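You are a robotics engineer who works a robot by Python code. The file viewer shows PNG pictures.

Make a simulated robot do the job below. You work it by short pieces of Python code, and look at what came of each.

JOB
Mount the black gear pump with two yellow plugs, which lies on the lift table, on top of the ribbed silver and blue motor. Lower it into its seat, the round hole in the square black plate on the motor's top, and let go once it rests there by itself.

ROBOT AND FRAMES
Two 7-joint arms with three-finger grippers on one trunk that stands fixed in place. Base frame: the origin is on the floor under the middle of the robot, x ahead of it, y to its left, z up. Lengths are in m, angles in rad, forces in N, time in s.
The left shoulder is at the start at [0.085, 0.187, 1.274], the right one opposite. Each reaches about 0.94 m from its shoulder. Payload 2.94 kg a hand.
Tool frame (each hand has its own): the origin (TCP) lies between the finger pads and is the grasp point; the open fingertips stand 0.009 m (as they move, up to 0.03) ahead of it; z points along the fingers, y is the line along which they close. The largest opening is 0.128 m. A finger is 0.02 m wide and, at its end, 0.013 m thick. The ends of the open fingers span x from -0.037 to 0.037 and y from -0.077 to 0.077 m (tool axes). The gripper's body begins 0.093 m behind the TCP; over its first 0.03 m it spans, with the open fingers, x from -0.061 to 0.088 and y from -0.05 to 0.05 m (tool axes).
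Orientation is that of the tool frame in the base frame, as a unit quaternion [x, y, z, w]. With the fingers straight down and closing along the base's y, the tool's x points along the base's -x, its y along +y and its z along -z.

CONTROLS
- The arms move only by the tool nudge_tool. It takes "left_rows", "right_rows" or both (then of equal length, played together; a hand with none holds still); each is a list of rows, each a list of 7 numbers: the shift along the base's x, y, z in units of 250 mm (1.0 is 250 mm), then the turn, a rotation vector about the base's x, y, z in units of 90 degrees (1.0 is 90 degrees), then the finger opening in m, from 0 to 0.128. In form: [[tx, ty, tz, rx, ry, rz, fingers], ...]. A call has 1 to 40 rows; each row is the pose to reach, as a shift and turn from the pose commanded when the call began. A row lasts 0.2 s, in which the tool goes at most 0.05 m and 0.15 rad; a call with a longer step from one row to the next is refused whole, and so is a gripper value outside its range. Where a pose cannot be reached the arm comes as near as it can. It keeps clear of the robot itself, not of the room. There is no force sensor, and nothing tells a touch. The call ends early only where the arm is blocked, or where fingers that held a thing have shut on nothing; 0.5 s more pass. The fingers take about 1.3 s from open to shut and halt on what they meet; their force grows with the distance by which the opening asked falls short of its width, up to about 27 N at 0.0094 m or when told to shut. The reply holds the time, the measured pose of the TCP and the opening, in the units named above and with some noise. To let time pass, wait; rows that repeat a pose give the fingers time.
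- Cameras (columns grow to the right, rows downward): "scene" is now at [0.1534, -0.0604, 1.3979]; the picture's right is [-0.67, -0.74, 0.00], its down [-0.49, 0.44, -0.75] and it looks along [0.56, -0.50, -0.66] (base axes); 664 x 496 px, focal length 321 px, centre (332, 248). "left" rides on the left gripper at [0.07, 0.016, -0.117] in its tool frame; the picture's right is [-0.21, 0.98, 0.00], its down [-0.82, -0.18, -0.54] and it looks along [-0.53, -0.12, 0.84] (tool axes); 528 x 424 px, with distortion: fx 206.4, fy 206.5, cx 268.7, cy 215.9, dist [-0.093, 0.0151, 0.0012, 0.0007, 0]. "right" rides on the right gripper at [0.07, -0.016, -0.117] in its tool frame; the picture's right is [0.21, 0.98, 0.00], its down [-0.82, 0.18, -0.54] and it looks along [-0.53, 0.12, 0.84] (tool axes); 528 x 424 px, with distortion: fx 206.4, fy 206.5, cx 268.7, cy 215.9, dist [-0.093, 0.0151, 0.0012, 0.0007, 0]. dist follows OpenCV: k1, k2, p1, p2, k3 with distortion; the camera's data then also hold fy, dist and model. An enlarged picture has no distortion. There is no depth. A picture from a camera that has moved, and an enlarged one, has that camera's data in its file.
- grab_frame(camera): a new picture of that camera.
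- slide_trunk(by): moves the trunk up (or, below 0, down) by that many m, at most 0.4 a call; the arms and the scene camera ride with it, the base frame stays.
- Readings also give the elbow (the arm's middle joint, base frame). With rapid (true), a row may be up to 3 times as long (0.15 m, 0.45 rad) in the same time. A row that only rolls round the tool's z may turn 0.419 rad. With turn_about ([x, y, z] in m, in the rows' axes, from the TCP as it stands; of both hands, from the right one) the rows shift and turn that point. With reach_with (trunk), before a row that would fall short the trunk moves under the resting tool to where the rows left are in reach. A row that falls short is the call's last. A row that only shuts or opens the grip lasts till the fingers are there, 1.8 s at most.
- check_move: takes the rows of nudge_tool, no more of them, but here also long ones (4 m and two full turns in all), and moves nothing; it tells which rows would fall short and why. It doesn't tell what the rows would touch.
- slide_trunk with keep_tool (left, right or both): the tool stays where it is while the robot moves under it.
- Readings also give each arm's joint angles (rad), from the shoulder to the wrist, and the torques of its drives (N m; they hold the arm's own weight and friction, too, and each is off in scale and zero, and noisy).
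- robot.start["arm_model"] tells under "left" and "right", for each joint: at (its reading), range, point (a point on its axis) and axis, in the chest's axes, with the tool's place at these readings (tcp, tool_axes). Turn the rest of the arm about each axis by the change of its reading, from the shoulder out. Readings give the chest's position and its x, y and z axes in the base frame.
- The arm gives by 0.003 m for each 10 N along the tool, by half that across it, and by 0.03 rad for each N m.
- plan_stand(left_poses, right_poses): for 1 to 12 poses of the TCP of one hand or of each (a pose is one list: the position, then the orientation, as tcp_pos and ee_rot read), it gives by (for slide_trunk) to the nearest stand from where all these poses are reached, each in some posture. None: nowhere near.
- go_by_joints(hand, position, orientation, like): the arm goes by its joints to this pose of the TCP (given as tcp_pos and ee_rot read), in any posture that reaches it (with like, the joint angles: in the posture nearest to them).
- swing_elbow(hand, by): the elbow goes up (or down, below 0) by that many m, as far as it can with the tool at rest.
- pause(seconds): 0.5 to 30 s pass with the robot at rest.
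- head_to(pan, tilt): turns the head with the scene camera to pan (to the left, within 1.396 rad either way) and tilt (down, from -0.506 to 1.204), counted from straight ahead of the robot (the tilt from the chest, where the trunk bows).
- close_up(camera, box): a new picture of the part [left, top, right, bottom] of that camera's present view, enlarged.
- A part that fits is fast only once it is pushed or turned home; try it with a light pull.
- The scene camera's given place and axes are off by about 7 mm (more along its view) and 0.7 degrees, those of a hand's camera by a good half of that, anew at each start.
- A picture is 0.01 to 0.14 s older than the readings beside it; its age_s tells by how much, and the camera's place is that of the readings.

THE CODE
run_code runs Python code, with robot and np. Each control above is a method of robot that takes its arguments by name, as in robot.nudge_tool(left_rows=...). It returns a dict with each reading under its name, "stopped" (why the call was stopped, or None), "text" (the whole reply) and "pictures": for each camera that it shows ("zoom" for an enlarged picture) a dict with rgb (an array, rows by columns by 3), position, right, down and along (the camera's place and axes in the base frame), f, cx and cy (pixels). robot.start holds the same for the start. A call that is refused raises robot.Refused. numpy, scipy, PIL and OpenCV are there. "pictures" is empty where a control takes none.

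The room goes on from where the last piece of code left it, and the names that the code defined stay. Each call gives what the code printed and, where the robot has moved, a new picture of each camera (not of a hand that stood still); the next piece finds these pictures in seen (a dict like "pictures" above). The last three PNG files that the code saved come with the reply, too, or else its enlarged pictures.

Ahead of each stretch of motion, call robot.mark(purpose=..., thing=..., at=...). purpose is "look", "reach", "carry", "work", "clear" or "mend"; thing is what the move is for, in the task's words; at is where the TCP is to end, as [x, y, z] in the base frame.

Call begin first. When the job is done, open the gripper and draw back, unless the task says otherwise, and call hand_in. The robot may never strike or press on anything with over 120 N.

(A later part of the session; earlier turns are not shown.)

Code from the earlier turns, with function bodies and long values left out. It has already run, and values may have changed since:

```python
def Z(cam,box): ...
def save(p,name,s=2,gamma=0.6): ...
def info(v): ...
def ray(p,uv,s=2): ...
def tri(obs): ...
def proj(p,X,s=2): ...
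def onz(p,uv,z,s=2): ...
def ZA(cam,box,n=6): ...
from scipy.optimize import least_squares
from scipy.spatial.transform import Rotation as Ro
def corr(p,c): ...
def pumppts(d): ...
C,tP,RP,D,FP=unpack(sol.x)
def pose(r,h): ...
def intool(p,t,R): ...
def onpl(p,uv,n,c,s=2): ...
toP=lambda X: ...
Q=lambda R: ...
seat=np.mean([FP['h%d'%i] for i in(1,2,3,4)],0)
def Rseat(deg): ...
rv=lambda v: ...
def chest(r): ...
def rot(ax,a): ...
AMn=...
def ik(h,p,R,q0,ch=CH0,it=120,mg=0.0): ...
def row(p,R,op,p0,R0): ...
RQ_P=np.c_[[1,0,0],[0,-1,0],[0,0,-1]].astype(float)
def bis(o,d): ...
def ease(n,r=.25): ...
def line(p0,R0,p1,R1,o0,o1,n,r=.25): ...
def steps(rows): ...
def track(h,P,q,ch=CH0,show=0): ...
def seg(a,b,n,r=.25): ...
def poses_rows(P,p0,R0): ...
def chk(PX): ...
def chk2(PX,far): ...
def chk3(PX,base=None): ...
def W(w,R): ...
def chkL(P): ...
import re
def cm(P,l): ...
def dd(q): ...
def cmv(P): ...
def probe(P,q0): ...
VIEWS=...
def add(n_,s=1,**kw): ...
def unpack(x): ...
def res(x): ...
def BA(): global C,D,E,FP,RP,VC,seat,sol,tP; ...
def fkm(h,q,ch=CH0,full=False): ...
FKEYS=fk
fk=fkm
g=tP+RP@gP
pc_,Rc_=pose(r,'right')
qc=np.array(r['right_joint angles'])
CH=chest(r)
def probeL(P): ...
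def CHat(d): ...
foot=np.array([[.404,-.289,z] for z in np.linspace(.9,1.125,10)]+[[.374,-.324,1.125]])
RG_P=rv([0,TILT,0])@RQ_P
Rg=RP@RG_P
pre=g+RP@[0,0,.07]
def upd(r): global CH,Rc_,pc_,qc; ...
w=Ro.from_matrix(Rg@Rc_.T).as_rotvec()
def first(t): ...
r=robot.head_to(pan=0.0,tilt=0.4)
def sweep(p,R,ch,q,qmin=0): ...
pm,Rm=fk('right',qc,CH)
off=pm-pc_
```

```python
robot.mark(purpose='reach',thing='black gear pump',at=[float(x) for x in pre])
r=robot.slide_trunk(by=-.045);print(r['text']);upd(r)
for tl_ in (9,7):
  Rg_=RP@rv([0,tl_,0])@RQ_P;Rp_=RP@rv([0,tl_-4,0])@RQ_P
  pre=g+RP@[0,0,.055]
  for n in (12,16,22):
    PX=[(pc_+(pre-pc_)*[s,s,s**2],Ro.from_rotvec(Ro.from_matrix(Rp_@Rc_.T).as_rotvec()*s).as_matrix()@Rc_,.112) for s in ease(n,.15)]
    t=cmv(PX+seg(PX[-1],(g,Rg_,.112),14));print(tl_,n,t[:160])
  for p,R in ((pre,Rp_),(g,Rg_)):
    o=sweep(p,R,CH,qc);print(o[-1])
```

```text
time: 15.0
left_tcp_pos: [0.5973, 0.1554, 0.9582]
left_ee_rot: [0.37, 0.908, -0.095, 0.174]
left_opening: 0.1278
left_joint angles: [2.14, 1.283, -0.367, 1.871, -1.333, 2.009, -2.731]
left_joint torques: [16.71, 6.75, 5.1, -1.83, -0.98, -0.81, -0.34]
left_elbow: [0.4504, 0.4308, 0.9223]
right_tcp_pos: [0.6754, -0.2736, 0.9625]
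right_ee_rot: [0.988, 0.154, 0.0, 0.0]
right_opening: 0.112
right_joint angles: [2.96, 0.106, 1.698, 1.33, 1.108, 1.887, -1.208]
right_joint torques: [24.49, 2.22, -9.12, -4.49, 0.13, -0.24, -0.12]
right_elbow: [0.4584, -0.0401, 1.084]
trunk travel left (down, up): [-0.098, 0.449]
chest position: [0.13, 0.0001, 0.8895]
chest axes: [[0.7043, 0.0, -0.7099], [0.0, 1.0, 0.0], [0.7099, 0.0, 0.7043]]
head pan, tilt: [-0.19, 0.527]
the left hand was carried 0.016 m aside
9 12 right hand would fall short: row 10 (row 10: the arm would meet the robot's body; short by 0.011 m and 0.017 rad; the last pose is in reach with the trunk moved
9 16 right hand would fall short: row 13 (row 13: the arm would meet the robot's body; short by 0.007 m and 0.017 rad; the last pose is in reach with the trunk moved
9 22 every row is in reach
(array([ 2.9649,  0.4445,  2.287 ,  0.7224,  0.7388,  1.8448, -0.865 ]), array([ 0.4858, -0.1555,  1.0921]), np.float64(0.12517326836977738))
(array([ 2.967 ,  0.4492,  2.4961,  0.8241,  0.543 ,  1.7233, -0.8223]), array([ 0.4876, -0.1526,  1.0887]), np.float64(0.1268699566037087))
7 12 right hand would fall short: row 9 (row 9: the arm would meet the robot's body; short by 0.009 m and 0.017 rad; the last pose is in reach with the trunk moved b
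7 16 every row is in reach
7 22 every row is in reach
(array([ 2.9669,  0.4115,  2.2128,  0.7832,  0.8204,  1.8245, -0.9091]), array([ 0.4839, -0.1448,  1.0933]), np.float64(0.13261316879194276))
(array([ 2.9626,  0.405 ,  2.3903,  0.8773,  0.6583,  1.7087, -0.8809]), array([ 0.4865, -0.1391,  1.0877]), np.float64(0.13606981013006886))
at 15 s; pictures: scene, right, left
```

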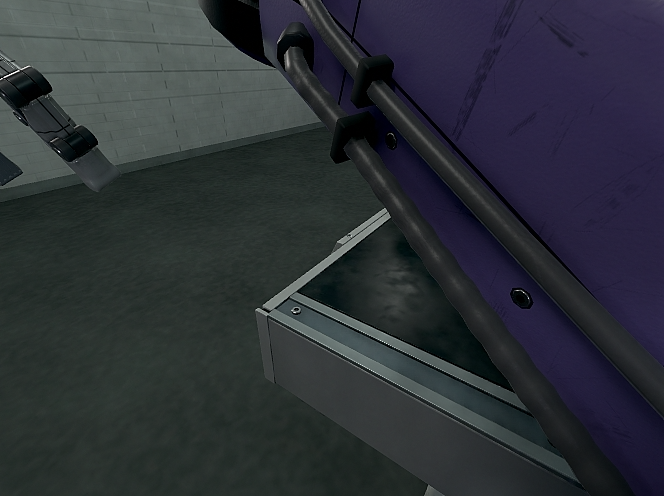

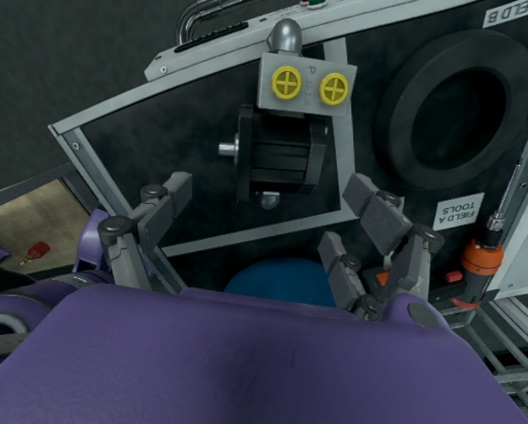

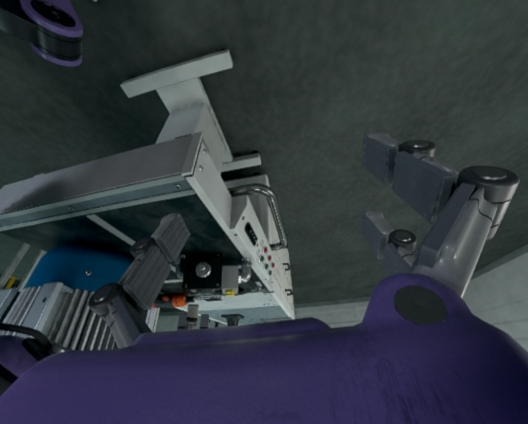

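```python
Rp_=RP@rv([0,5,0])@RQ_P;pre=g+RP@[0,0,.055]
PX=[(pc_+(pre-pc_)*[s,s,s**2],Ro.from_rotvec(Ro.from_matrix(Rp_@Rc_.T).as_rotvec()*s).as_matrix()@Rc_,.112) for s in ease(22,.15)]
robot.mark(purpose='reach',thing='black gear pump',at=[float(x) for x in g])
r=robot.nudge_tool(right_rows=poses_rows(PX,pc_,Rc_));print(r['text']);upd(r);r4=r
print(toP(pc_),np.degrees(Ro.from_matrix(RP.T@Rc_@RQ_P.T).as_rotvec()))
PR4=ZA('right',[140,70,440,320],3);save(PR4,'a.png',gamma=.6)
PL4=ZA('left',[175,240,275,322],3);save(PL4,'b.png',gamma=.6)
PS4=ZA('scene',[330,140,490,260],2);save(PS4,'c.png',gamma=.6)
```

```text
time: 19.8
left_tcp_pos: [0.5993, 0.1553, 0.9574]
left_ee_rot: [0.37, 0.908, -0.095, 0.173]
left_opening: 0.1278
left_joint angles: [2.142, 1.281, -0.367, 1.871, -1.333, 2.011, -2.731]
left_joint torques: [16.78, 6.58, 5.61, -1.81, -0.69, -0.52, -0.21]
left_elbow: [0.4495, 0.4323, 0.9231]
right_tcp_pos: [0.7621, -0.263, 0.922]
right_ee_rot: [0.974, 0.216, -0.07, -0.024]
right_opening: 0.112
right_joint angles: [2.909, 0.4, 2.094, 0.723, 0.92, 1.901, -0.915]
right_joint torques: [27.18, 2.22, -5.56, -5.78, -0.03, 0.15, -0.05]
right_elbow: [0.4934, -0.1439, 1.075]
right joints allow a turn about the tool's z of: [1.222, -2.094]
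trunk travel left (down, up): [-0.098, 0.449]
chest position: [0.1292, -0.0004, 0.888]
chest axes: [[0.7034, 0.0, -0.7108], [0.0, 1.0, 0.0], [0.7108, 0.0, 0.7034]]
head pan, tilt: [-0.19, 0.527]
[ 0.0679 -0.053   0.0716] [-0.074   4.9415 -0.0778]
at 20 s; pictures: scene, right, a.png, b.png, c.png
```

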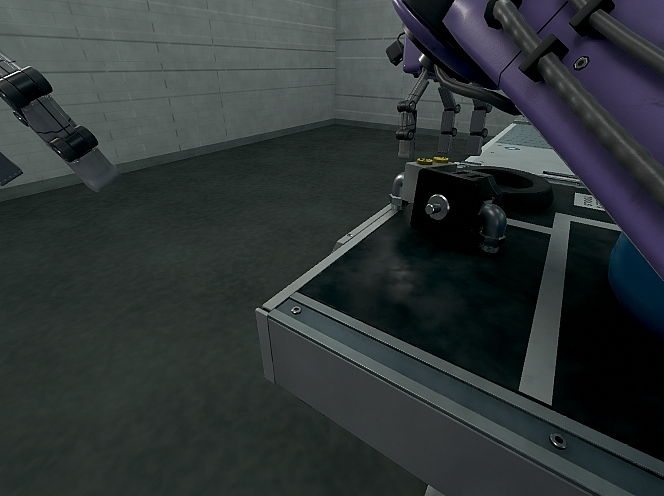

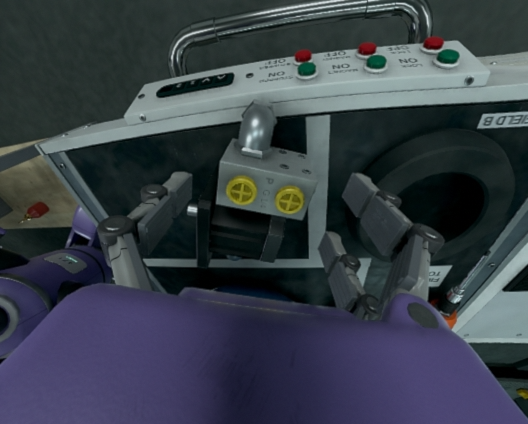

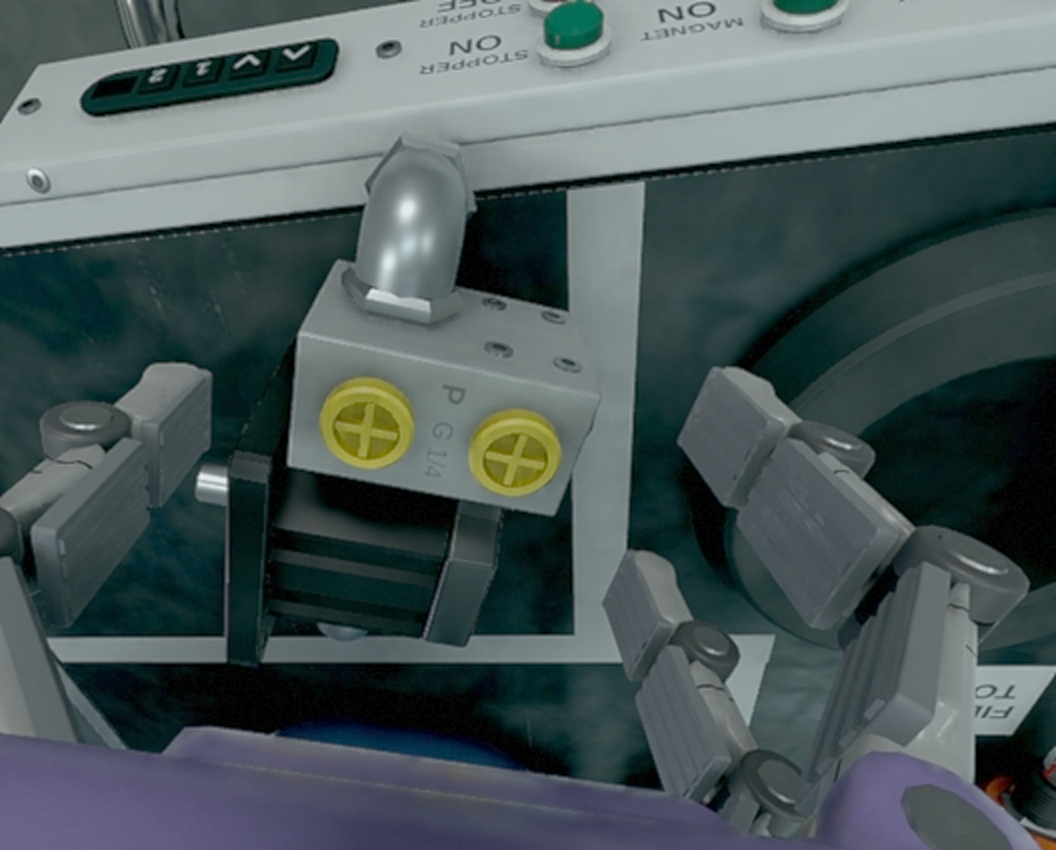

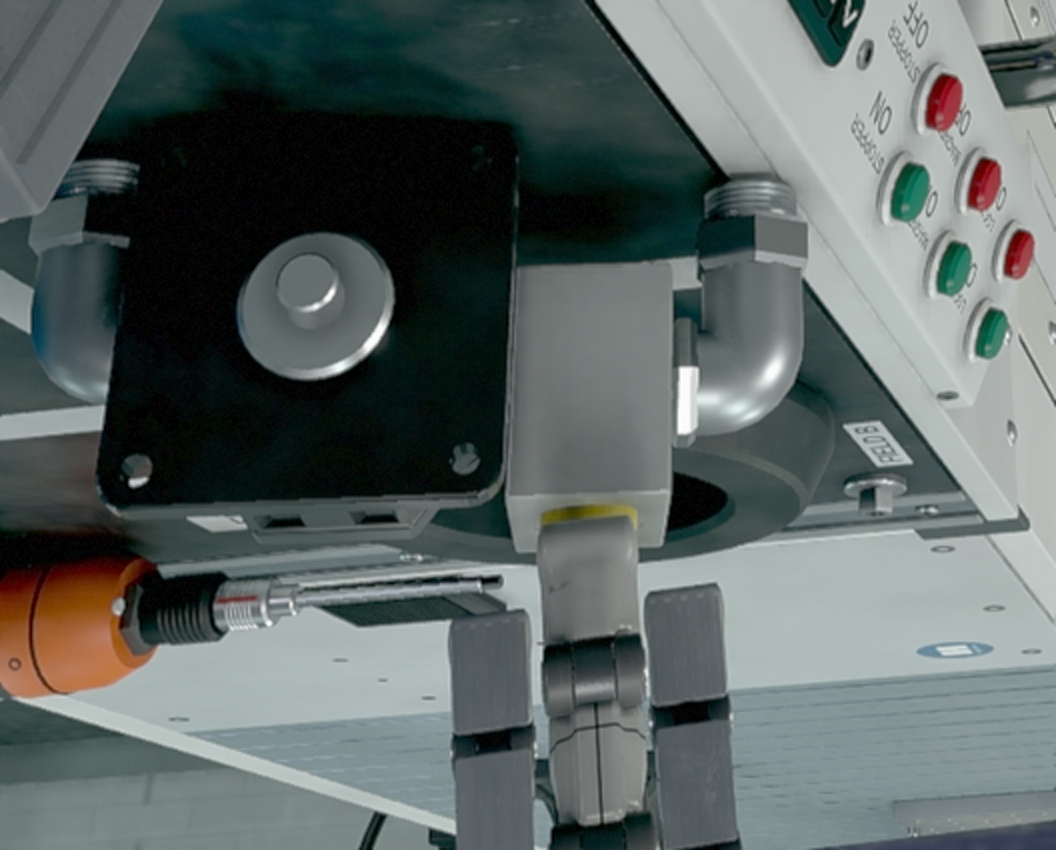

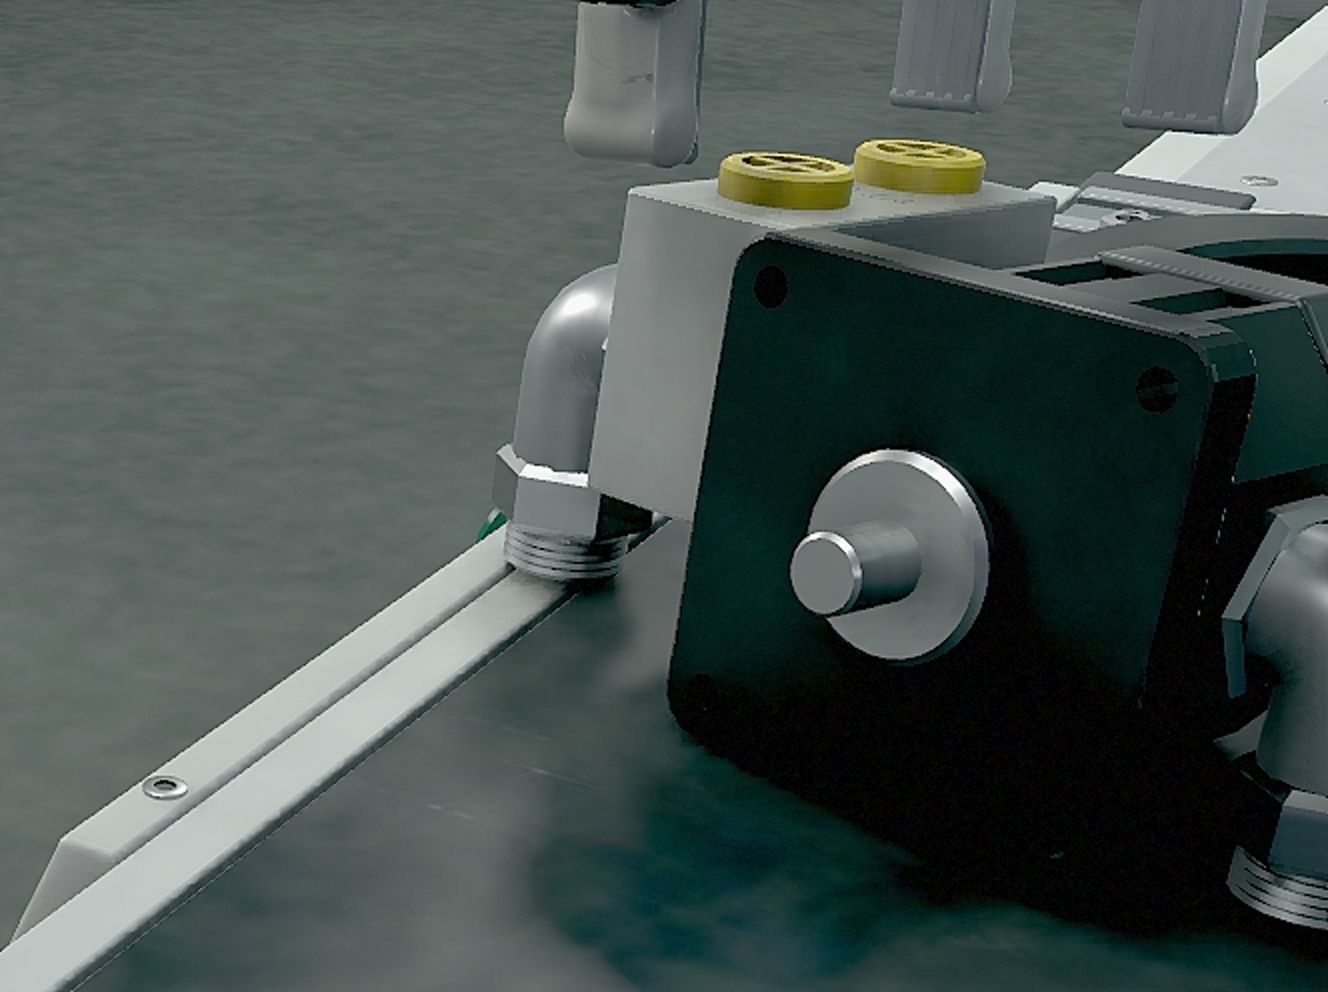

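```python
VIEWS.update({'PR4':(PR4,'right',6),'PL4':(PL4,'left',7),'PS4':(PS4,'scene',8)});NV=9
add('PR4',plugA=(368,429),plugB=(515,459),b_fo=(299,331),b_ro=(599,395),b_fi=(288,466),b_ri=(553,516),b_fob=(338,260),c_r1=(497,567),c_f1=(448,560),c_f2=(423,638),c_r2=(466,645),riv2=(38,180),pscr=(388,48),tape3=(574,634),tape5=(773,634))
add('PL4',shaft=(307,280),b_fo=(672,489),b_fi=(506,495),b_fob=(672,262),b_ro=(663,546),b_ri=(517,551),f1=(465,457),f2=(135,469),pscr=(865,54))
add('PS4',b_fo=(629,188),b_fob=(588,486),b_ri=(1055,198),shaft=(821,575),f1=(770,287),f2=(1156,389),riv2=(164,785),plugA=(786,163),plugB=(920,150))
fk=FKEYS;BA();fk=fkm
yt=Rc_[:,1]
def fin(v,u,y):
    X=onpl(VC[v],u,yt,yt@pc_+y);return np.r_[toP(X),Rc_.T@(X-pc_)]
print('tcp',toP(pc_),np.degrees(Ro.from_matrix(RP.T@Rc_@RQ_P.T).as_rotvec()))
print(np.array([fin('PL4',u,y) for u,y in(((646,594),.056),((720,586),.056),((450,621),.056),((528,612),.056),((538,545),-.064),((637,535),-.064),((543,680),-.069),((646,668),-.069))]))
print(np.array([fin('PR4',u,y) for u,y in(((678,442),.056),((714,367),.056),((603,605),.056),((629,550),.056),((211,450),-.056),((211,373),-.056))]))
print('pilot',[toP(onpl(VC['PL4'],u,RP[:,1],RP[:,1]@tP+.002)) for u in((237,312),(395,300),(322,232),(310,380))])
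print('flange',[toP(onpl(VC['PL4'],u,RP[:,1],RP[:,1]@tP)) for u in((503,460),(518,160),(97,480),(300,499))])
```

```text
0.8525426322628377 3.445462938280741
{'scene': array([ 0.0004,  0.0033, -0.0046,  0.0037, -0.0026, -0.0117]), 'left': array([-0.0008, -0.0011,  0.003 ,  0.0026,  0.0011, -0.0028]), 'right': array([ 0.0019, -0.0003, -0.0061,  0.0045,  0.0034, -0.006 ])}
[[ 0.      0.     -0.      0.0002 -0.0001 -0.0003]
 [-0.0001  0.0001 -0.     -0.0001 -0.0001 -0.0002]
 [ 0.0001 -0.     -0.0001  0.      0.0005 -0.0001]
 [-0.      0.0001 -0.      0.0002 -0.0001  0.0003]
 [-0.0001 -0.0001  0.      0.0001 -0.0005 -0.0004]
 [-0.0001 -0.0004 -0.      0.0009 -0.0005 -0.0002]
 [ 0.0001  0.0004  0.     -0.0006  0.0002  0.    ]
 [ 0.0002 -0.      0.0001  0.0001  0.0008  0.0005]
 [ 0.     -0.0001  0.     -0.0003  0.0001 -0.0001]]
[ 0.6736 -0.2392  0.8564] [[ 0.9052 -0.4192  0.0702]
 [ 0.423   0.9047 -0.0516]
 [-0.0419  0.0764  0.9962]] [ 0.4362 -0.4549  1.1559]
{'bx0': 0.046, 'bx1': 0.0855, 'by0': -0.0164, 'by1': -0.0923, 'bz': 0.0433, 'bzb': -0.0137, 'cw': 0.0196, 'cy0': -0.0669, 'cy1': -0.082, 'cz': 0.0399, 'h': 0.0369, 'sy': 0.0215, 'px': 0.066, 'py0': -0.0359, 'py1': -0.0748, 'pz': 0.0497, 'cx2': 0.0402, 'cz2': 0.0192, 'scx': 0.0404, 'scy0': -0.0188, 'scy1': -0.0594, 'scz': 0.0135}
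[0.001  0.0016 0.0014 0.0014 0.0019 0.0016 0.0011 0.0014 0.0017 0.0014 0.0017 0.0017 0.001  0.0011 0.0018 0.0012 0.0017 0.0019 0.0006 0.0006 0.0018
 0.002  0.0023 0.0022]
tcp [ 0.0673 -0.0536  0.0728] [ 0.0411  4.8379 -0.1308]
[[ 0.0816 -0.1097  0.0534  0.0161  0.056   0.018 ]
 [ 0.1024 -0.1097  0.0522  0.0368  0.056   0.0175]
 [ 0.0281 -0.1095  0.0581 -0.0376  0.056   0.0179]
 [ 0.0492 -0.1096  0.0567 -0.0165  0.056   0.0175]
 [ 0.0549  0.0104  0.0591 -0.0113 -0.064   0.0147]
 [ 0.0772  0.0104  0.0579  0.011  -0.064   0.0141]
 [ 0.0573  0.0154  0.0881 -0.0114 -0.069  -0.0144]
 [ 0.0796  0.0153  0.0868  0.0109 -0.069  -0.0149]]
[[ 0.0842 -0.1097  0.057   0.0183  0.056   0.0143]
 [ 0.1036 -0.1097  0.0557  0.0377  0.056   0.0139]
 [ 0.0321 -0.1095  0.062  -0.034   0.056   0.0137]
 [ 0.0519 -0.1096  0.0604 -0.0141  0.056   0.0136]
 [ 0.0513  0.0024  0.0504 -0.0142 -0.056   0.0237]
 [ 0.0733  0.0024  0.0501  0.0078 -0.056   0.0222]]
pilot [array([-0.0182,  0.002 ,  0.0019]), array([ 0.0182,  0.002 , -0.0002]), array([-0.0004,  0.002 , -0.0174]), array([0.0001, 0.002 , 0.0184])]
flange [array([0.0457, 0.    , 0.038 ]), array([ 0.0458, -0.    , -0.0361]), array([-0.045 ,  0.    ,  0.0392]), array([0.0002, 0.    , 0.0451])]
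at 20 s; pictures: none, as the robot has not moved
```

```python
gP=np.array([.0657,-.0544,.016]);g=tP+RP@gP;Rg=RP@RG_P
for n in (9,12,15,20):
    PX=seg((pc_,Rc_,.112),(g,Rg,.1),n,.2);t=cmv(PX);print(n,t[:100])
    if t.startswith('every'):
        robot.mark(purpose='reach',thing='black gear pump',at=[float(x) for x in g])
        r=robot.nudge_tool(right_rows=poses_rows(PX,pc_,Rc_));print(r['text']);upd(r);r5=r;break
print('tcp',toP(pc_),np.degrees(Ro.from_matrix(RP.T@Rc_@RQ_P.T).as_rotvec()))
PR5=ZA('right',[110,70,440,340],2);save(PR5,'a.png',gamma=.6)
PL5=ZA('left',[175,240,275,322],2);save(PL5,'b.png',gamma=.6)
```

```text
9 every row is in reach
time: 21.8
left_tcp_pos: [0.5992, 0.1554, 0.9575]
left_ee_rot: [0.37, 0.908, -0.096, 0.173]
left_opening: 0.1278
left_joint angles: [2.142, 1.281, -0.367, 1.871, -1.333, 2.011, -2.731]
left_joint torques: [16.97, 6.39, 5.48, -1.95, -0.85, -0.66, -0.3]
left_elbow: [0.4495, 0.4323, 0.9231]
right_tcp_pos: [0.7573, -0.2605, 0.8643]
right_ee_rot: [0.971, 0.217, -0.104, -0.018]
right_opening: 0.1009
right_joint angles: [2.847, 0.328, 2.1, 0.841, 0.916, 1.84, -0.965]
right_joint torques: [28.06, 2.7, -6.91, -5.16, -0.17, 0.04, -0.07]
right_elbow: [0.5033, -0.1234, 1.0487]
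right joints allow a turn about the tool's z of: [0.873, -2.094]
trunk travel left (down, up): [-0.098, 0.449]
chest position: [0.1291, -0.0003, 0.888]
chest axes: [[0.7035, -0.0001, -0.7107], [0.0, 1.0, -0.0001], [0.7107, 0.0001, 0.7035]]
head pan, tilt: [-0.19, 0.527]
tcp [ 0.0664 -0.0538  0.0149] [ 0.2194  8.8049 -0.0925]
at 22 s; pictures: scene, right, a.png, b.png
```

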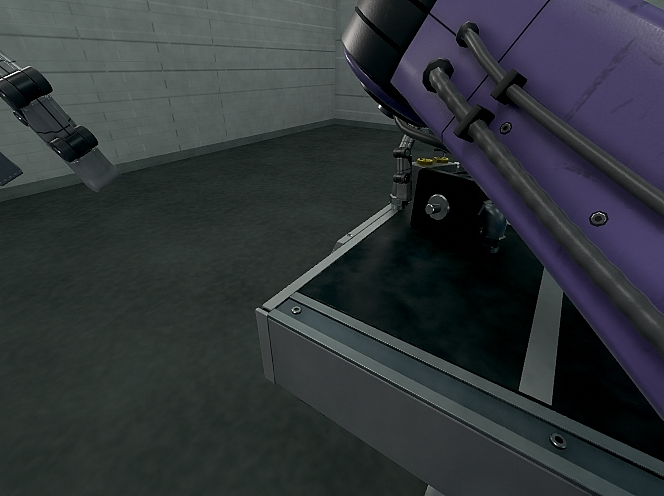

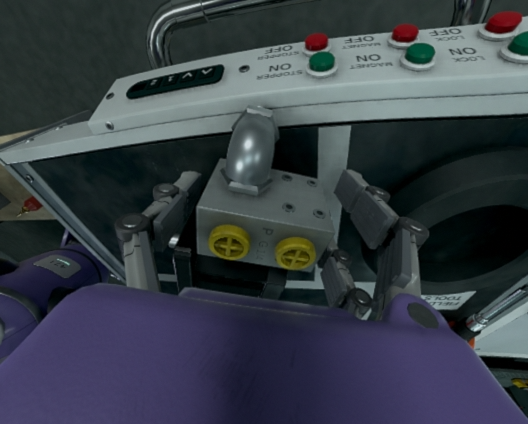

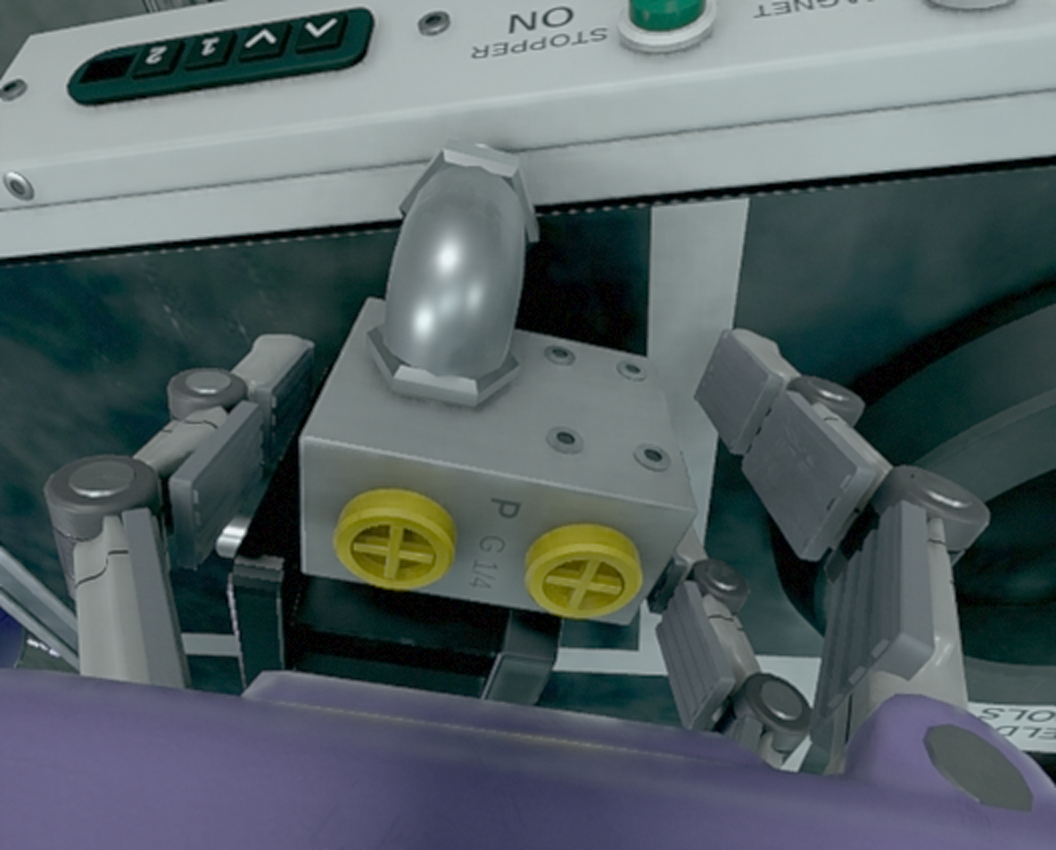

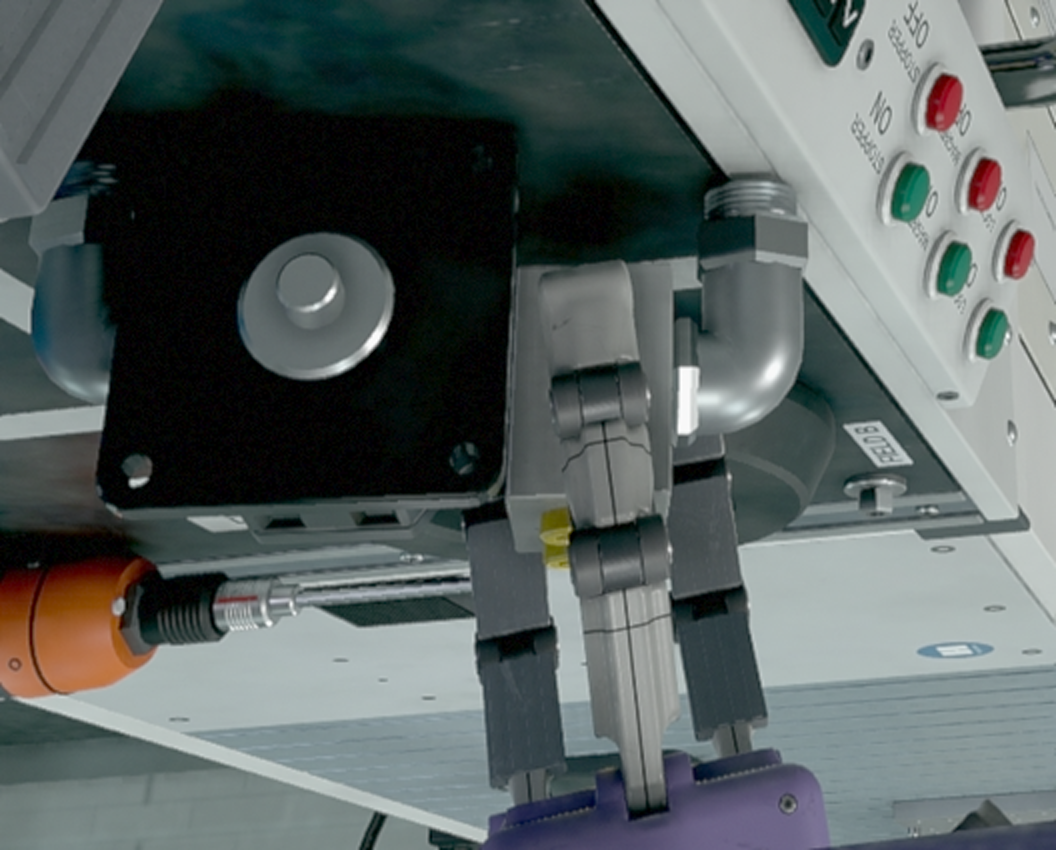

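```python
r=robot.nudge_tool(right_rows=[[0,0,0,0,0,0,.055]]);print(r['text']);upd(r);r6=r
PR6=ZA('right',[110,70,440,340],2);save(PR6,'a.png',gamma=.6)
PL6=ZA('left',[175,240,275,322],2);save(PL6,'b.png',gamma=.6)
print(robot.grab_frame(camera='right').keys())
print('tcp',toP(pc_),np.degrees(Ro.from_matrix(RP.T@Rc_@RQ_P.T).as_rotvec()))
```

```text
time: 22.8
left_tcp_pos: [0.5993, 0.1556, 0.9574]
left_ee_rot: [0.37, 0.908, -0.096, 0.173]
left_opening: 0.1278
left_joint angles: [2.142, 1.281, -0.367, 1.871, -1.333, 2.011, -2.731]
left_joint torques: [16.87, 6.23, 6.5, -2.2, -0.82, -0.72, -0.31]
left_elbow: [0.4495, 0.4323, 0.9231]
right_tcp_pos: [0.7572, -0.2601, 0.8644]
right_ee_rot: [0.97, 0.217, -0.104, -0.018]
right_opening: 0.0771
right_joint angles: [2.847, 0.33, 2.1, 0.84, 0.916, 1.841, -0.965]
right_joint torques: [28.05, 3.68, -7.68, -4.56, -0.73, -0.01, -0.1]
right_elbow: [0.5014, -0.1196, 1.0521]
right joints allow a turn about the tool's z of: [0.873, -2.094]
trunk travel left (down, up): [-0.098, 0.449]
chest position: [0.1292, -0.0002, 0.888]
chest axes: [[0.7034, -0.0001, -0.7108], [0.0, 1.0, -0.0002], [0.7108, 0.0002, 0.7034]]
head pan, tilt: [-0.19, 0.527]
dict_keys(['stopped', 'text', 'taken', 'pictures'])
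tcp [ 0.0665 -0.0534  0.0149] [ 0.2234  8.8168 -0.0678]
at 23 s; pictures: scene, right, a.png, b.png
```

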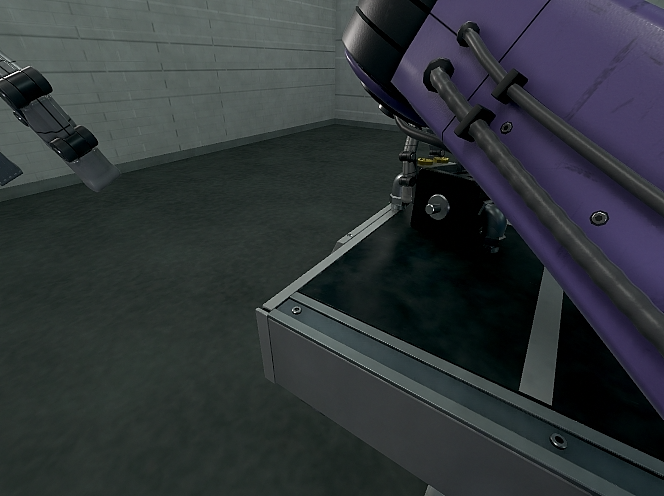

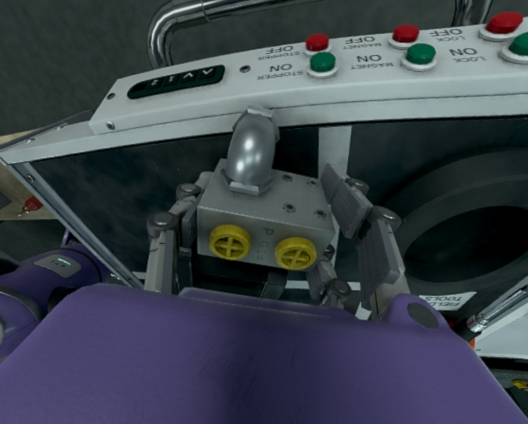

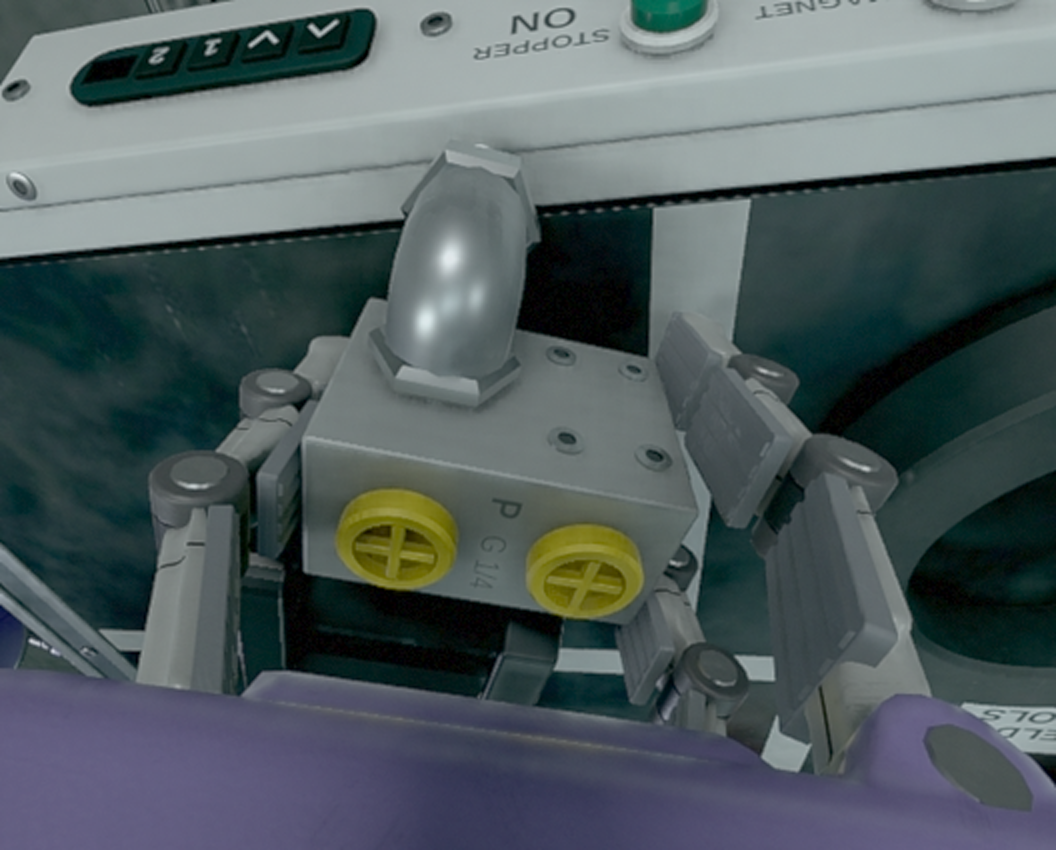

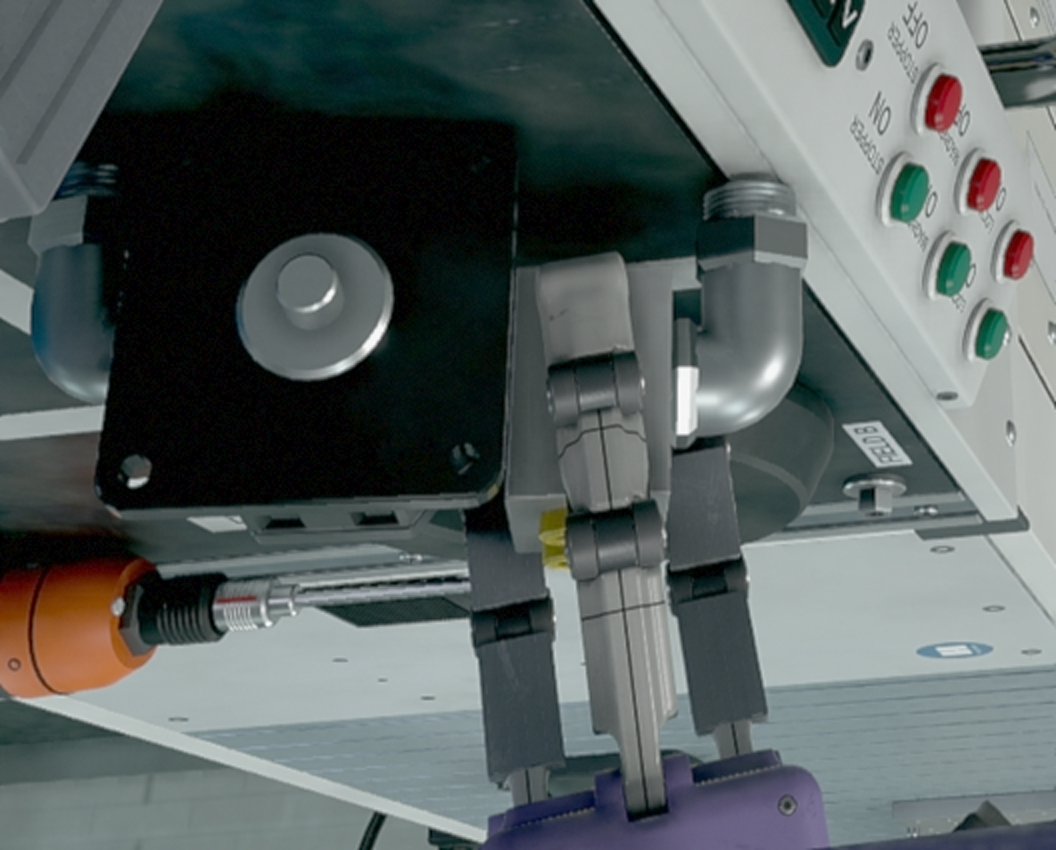

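```python
GRIP=.055
Rs=Rseat(-39.2);ps_=seat+Rs@gP
robot.mark(purpose='carry',thing='black gear pump',at=[float(x) for x in ps_])
PX=seg((pc_,Rc_,GRIP),(pc_+[-.004,0,.03],Rc_,GRIP),6,.35);print(cmv(PX))
r=robot.nudge_tool(right_rows=poses_rows(PX,pc_,Rc_));print(r['text']);upd(r);r7=r
PR7=ZA('right',[110,70,440,340],1);save(PR7,'a.png',gamma=.6)
PL7=ZA('left',[175,250,275,332],1);save(PL7,'b.png',gamma=.6)
print('tcp',toP(pc_),np.degrees(Ro.from_matrix(RP.T@Rc_@RQ_P.T).as_rotvec()))
```

```text
every row is in reach
time: 25.1
left_tcp_pos: [0.6, 0.1549, 0.9557]
left_ee_rot: [0.37, 0.908, -0.095, 0.173]
left_opening: 0.1278
left_joint angles: [2.142, 1.281, -0.367, 1.871, -1.333, 2.011, -2.731]
left_joint torques: [16.74, 6.02, 6.18, -1.47, -0.77, -0.7, -0.13]
left_elbow: [0.4495, 0.4323, 0.9231]
right_tcp_pos: [0.7538, -0.2613, 0.8946]
right_ee_rot: [0.97, 0.221, -0.102, -0.013]
right_opening: 0.0771
right_joint angles: [2.88, 0.344, 2.075, 0.801, 0.902, 1.89, -0.965]
right_joint torques: [35.02, 3.39, -8.89, -6.8, -0.58, 1.87, 0.08]
right_elbow: [0.4969, -0.126, 1.0627]
right joints allow a turn about the tool's z of: [0.873, -2.094]
trunk travel left (down, up): [-0.098, 0.449]
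chest position: [0.1313, 0.0004, 0.8883]
chest axes: [[0.7026, 0.0002, -0.7116], [0.0, 1.0, 0.0003], [0.7116, -0.0002, 0.7026]]
head pan, tilt: [-0.19, 0.527]
tcp [ 0.0616 -0.0507  0.0448] [-0.3988  8.7265  0.3708]
at 25 s; pictures: scene, right, a.png, b.png
```

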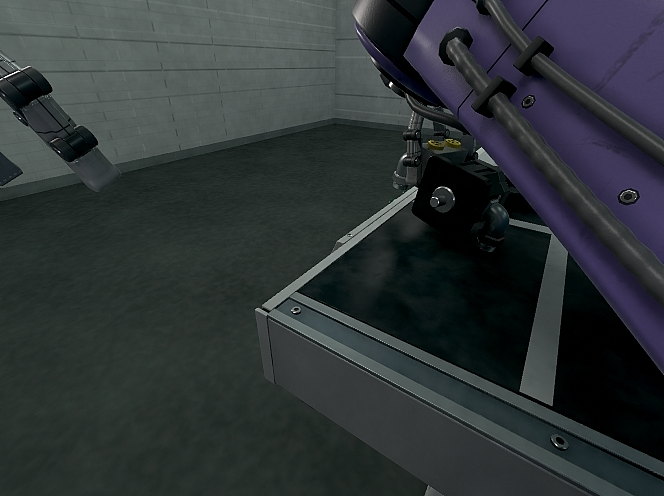

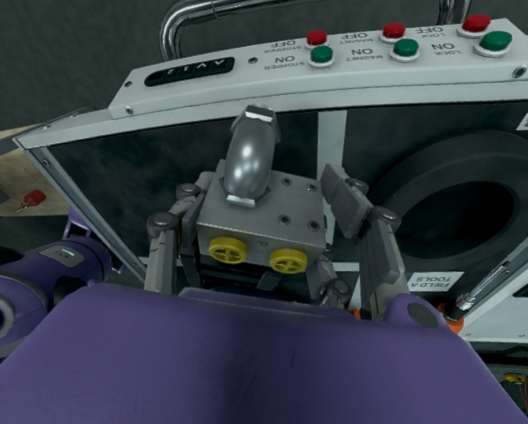

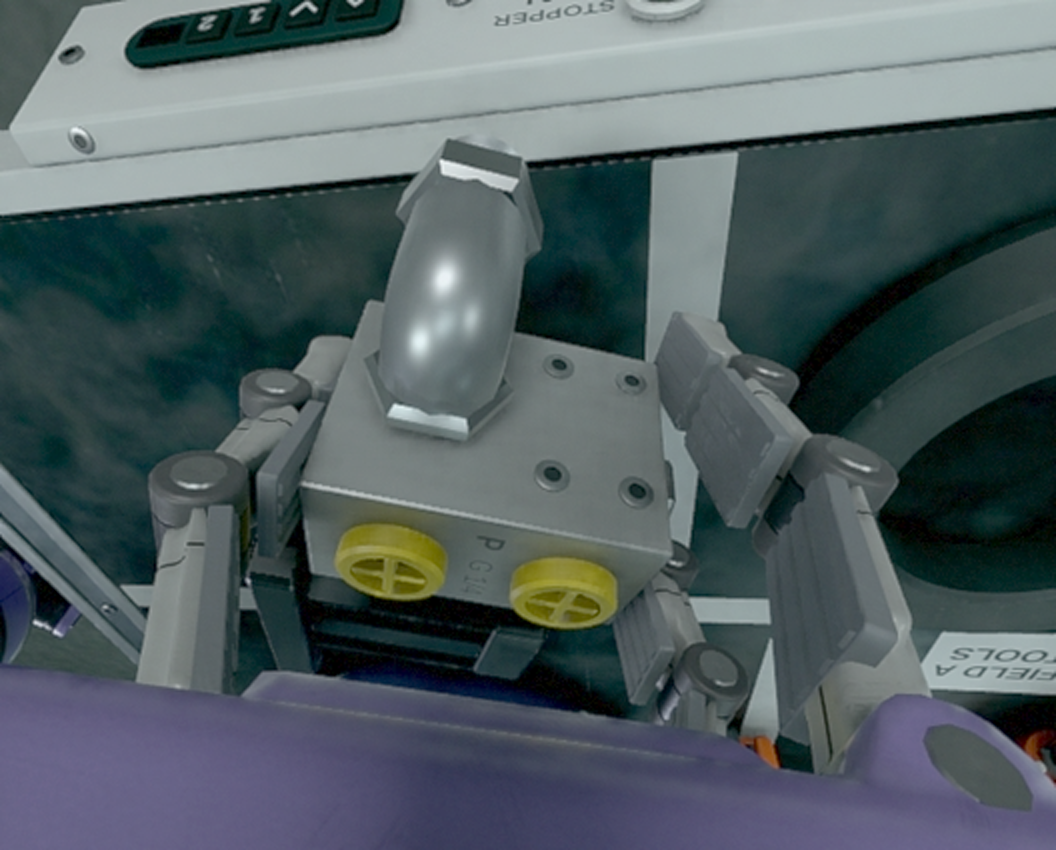

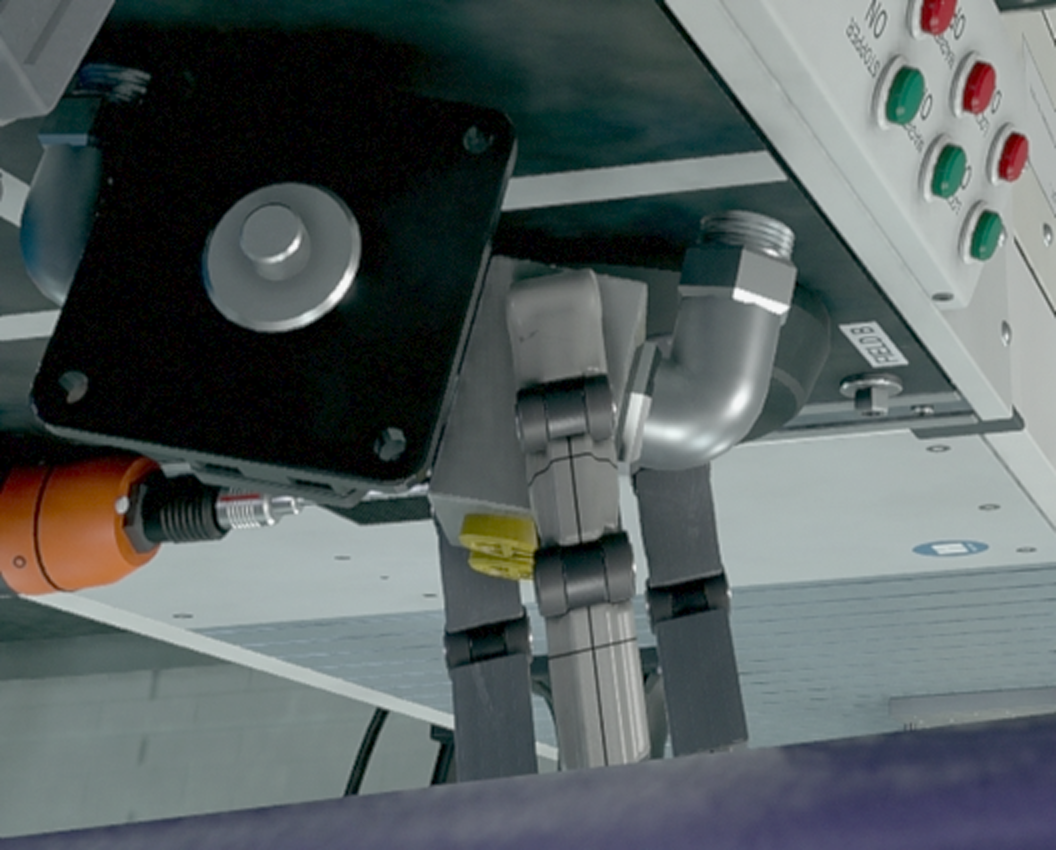

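```python
PP={k:np.array(v,float) for k,v in pumppts(D).items()};PP['b_rob']=np.array([D['bx1'],D['by1'],D['bzb']])
v5=corr(PR5,C['right'])
def fitpump(obs,t0,R0):
    def f(x):
        R=Ro.from_rotvec(x[3:]).as_matrix()@R0
        return np.concatenate([(proj(v,x[:3]+R@PP[k])[0]-uv) for v,d in obs for k,uv in d.items()])
    s_=least_squares(f,np.r_[t0,0,0,0],x_scale=.01,loss='soft_l1');print('rms',np.sqrt(np.mean(s_.fun**2)).round(2))
    return s_.x[:3],Ro.from_rotvec(s_.x[3:]).as_matrix()@R0
t5,R5=fitpump([(v5,dict(b_fo=(301,435),b_ro=(694,511),b_fob=(367,297),b_rob=(655,359),b_fi=(302,574),b_ri=(628,624),plugA=(393,549),plugB=(583,579)))],tP,RP)
print(toP(t5),np.degrees(Ro.from_matrix(RP.T@R5).as_rotvec()))
for k,u in dict(s1=(559,354),s2=(632,369),s3=(565,438),s4=(652,456)).items():
    PP[k]=R5.T@(onpl(v5,u,R5[:,0],R5[:,0]@t5+D['bx1']+.0003)-t5)
oL=(corr(PL7,C['left']+E[7]),dict(shaft=(270,231),f1=(389,443),f2=(72,386),f3=(476,139),b_fob=(647,282),b_fi=(430,492)))
oR=(corr(PR7,C['right']),dict(b_fo=(303,481),b_ro=(670,553),b_fob=(368,300),b_rob=(657,364),b_fi=(311,574),plugA=(389,573),plugB=(562,605),s1=(558,365),s2=(632,381),s3=(551,474),s4=(636,491)))
circ=lambda c,r,a,b:[np.array(c)+r*(np.cos(u)*np.array(a)+np.sin(u)*np.array(b)) for u in np.linspace(0,6.28,13)]
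e1=toP(onpl(VC['PL4'],(750,190),RP[:,1],RP[:,1]@tP-.039));e2=toP(onpl(VC['PL4'],(100,170),RP[:,1],RP[:,1]@tP-.039));print(e1,e2,FP['tape3'])
HULL={'e1':circ(e1,.0115,[1,0,0],[0,1,0]),'e2':circ(e2,.0115,[1,0,0],[0,1,0]),'fl':[p for x in(-.038,.038) for y in(0,-.012) for p in circ([x,y,-.038],.007,[1,0,0],[0,0,1])],'cov':[[x,-.082,-.04] for x in(-.02,.02)],'sh':circ([0,.0215,0],.007,[1,0,0],[0,0,1])}
low=lambda t,R:{k:round(float((t+np.array(v)@R.T)[:,2].min()),4) for k,v in HULL.items()}
print(low(tP,RP))
for o in ([oL],[oR],[oL,oR]):
    t7,R7=fitpump(o,tP,RP);print(toP(t7),np.degrees(Ro.from_matrix(RP.T@R7).as_rotvec()),low(t7,R7));print(' tcp in pump',R7.T@(pc_-t7),np.degrees(Ro.from_matrix(R7.T@Rc_@RQ_P.T).as_rotvec()))
t_,R_,P_,A_=fk('right',qc,CH,True);com=t7+R7@[.015,-.04,.003]
print(np.einsum('ij,ij->i',A_,np.cross(com-P_,[0,0,1])),np.array(r7['right_joint torques'])-(np.array(r5['right_joint torques'])+r6['right_joint torques'])/2)
PS7=ZA('scene',[370,130,530,260],1);save(PS7,'a.png',gamma=.5)
PR7b=ZA('right',[110,70,440,340],1);save(PR7b,'b.png',gamma=.6)
```

```text
rms 1.67
[-0.0001 -0.0008  0.0014] [0.0585 0.4799 0.062 ]
[ 0.1074 -0.039  -0.0404] [-0.0644 -0.039  -0.0482] [ 0.6558 -0.4182  0.8077]
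{'e1': 0.8077, 'e2': 0.8071, 'fl': 0.8091, 'cov': 0.8094, 'sh': 0.8511}
rms 0.92
[-0.0071  0.0006  0.0102] [ -1.5378 -12.2216   1.5665] {'e1': 0.8418, 'e2': 0.8046, 'fl': 0.8155, 'cov': 0.8201, 'sh': 0.861}
 tcp in pump [ 0.0729 -0.054   0.0181] [ 1.3    20.9467 -1.0372]
rms 1.2
[-0.0076  0.0016  0.0119] [ -1.302  -11.6209   0.6043] {'e1': 0.8422, 'e2': 0.8069, 'fl': 0.8176, 'cov': 0.8217, 'sh': 0.8629}
 tcp in pump [ 0.0737 -0.0537  0.0172] [ 0.9883 20.3443 -0.0943]
rms 1.63
[-0.0073  0.0015  0.0104] [ -1.5018 -12.2642   0.4895] {'e1': 0.8419, 'e2': 0.8048, 'fl': 0.8157, 'cov': 0.8203, 'sh': 0.8613}
 tcp in pump [ 0.074  -0.0535  0.0177] [ 1.1819 20.9865  0.038 ]
[ 0.4964 -0.0038 -0.199  -0.1319 -0.0622  0.0838  0.001 ] [ 6.965  0.2   -1.595 -1.94  -0.13   1.855  0.165]
at 25 s; pictures: a.png, b.png
```

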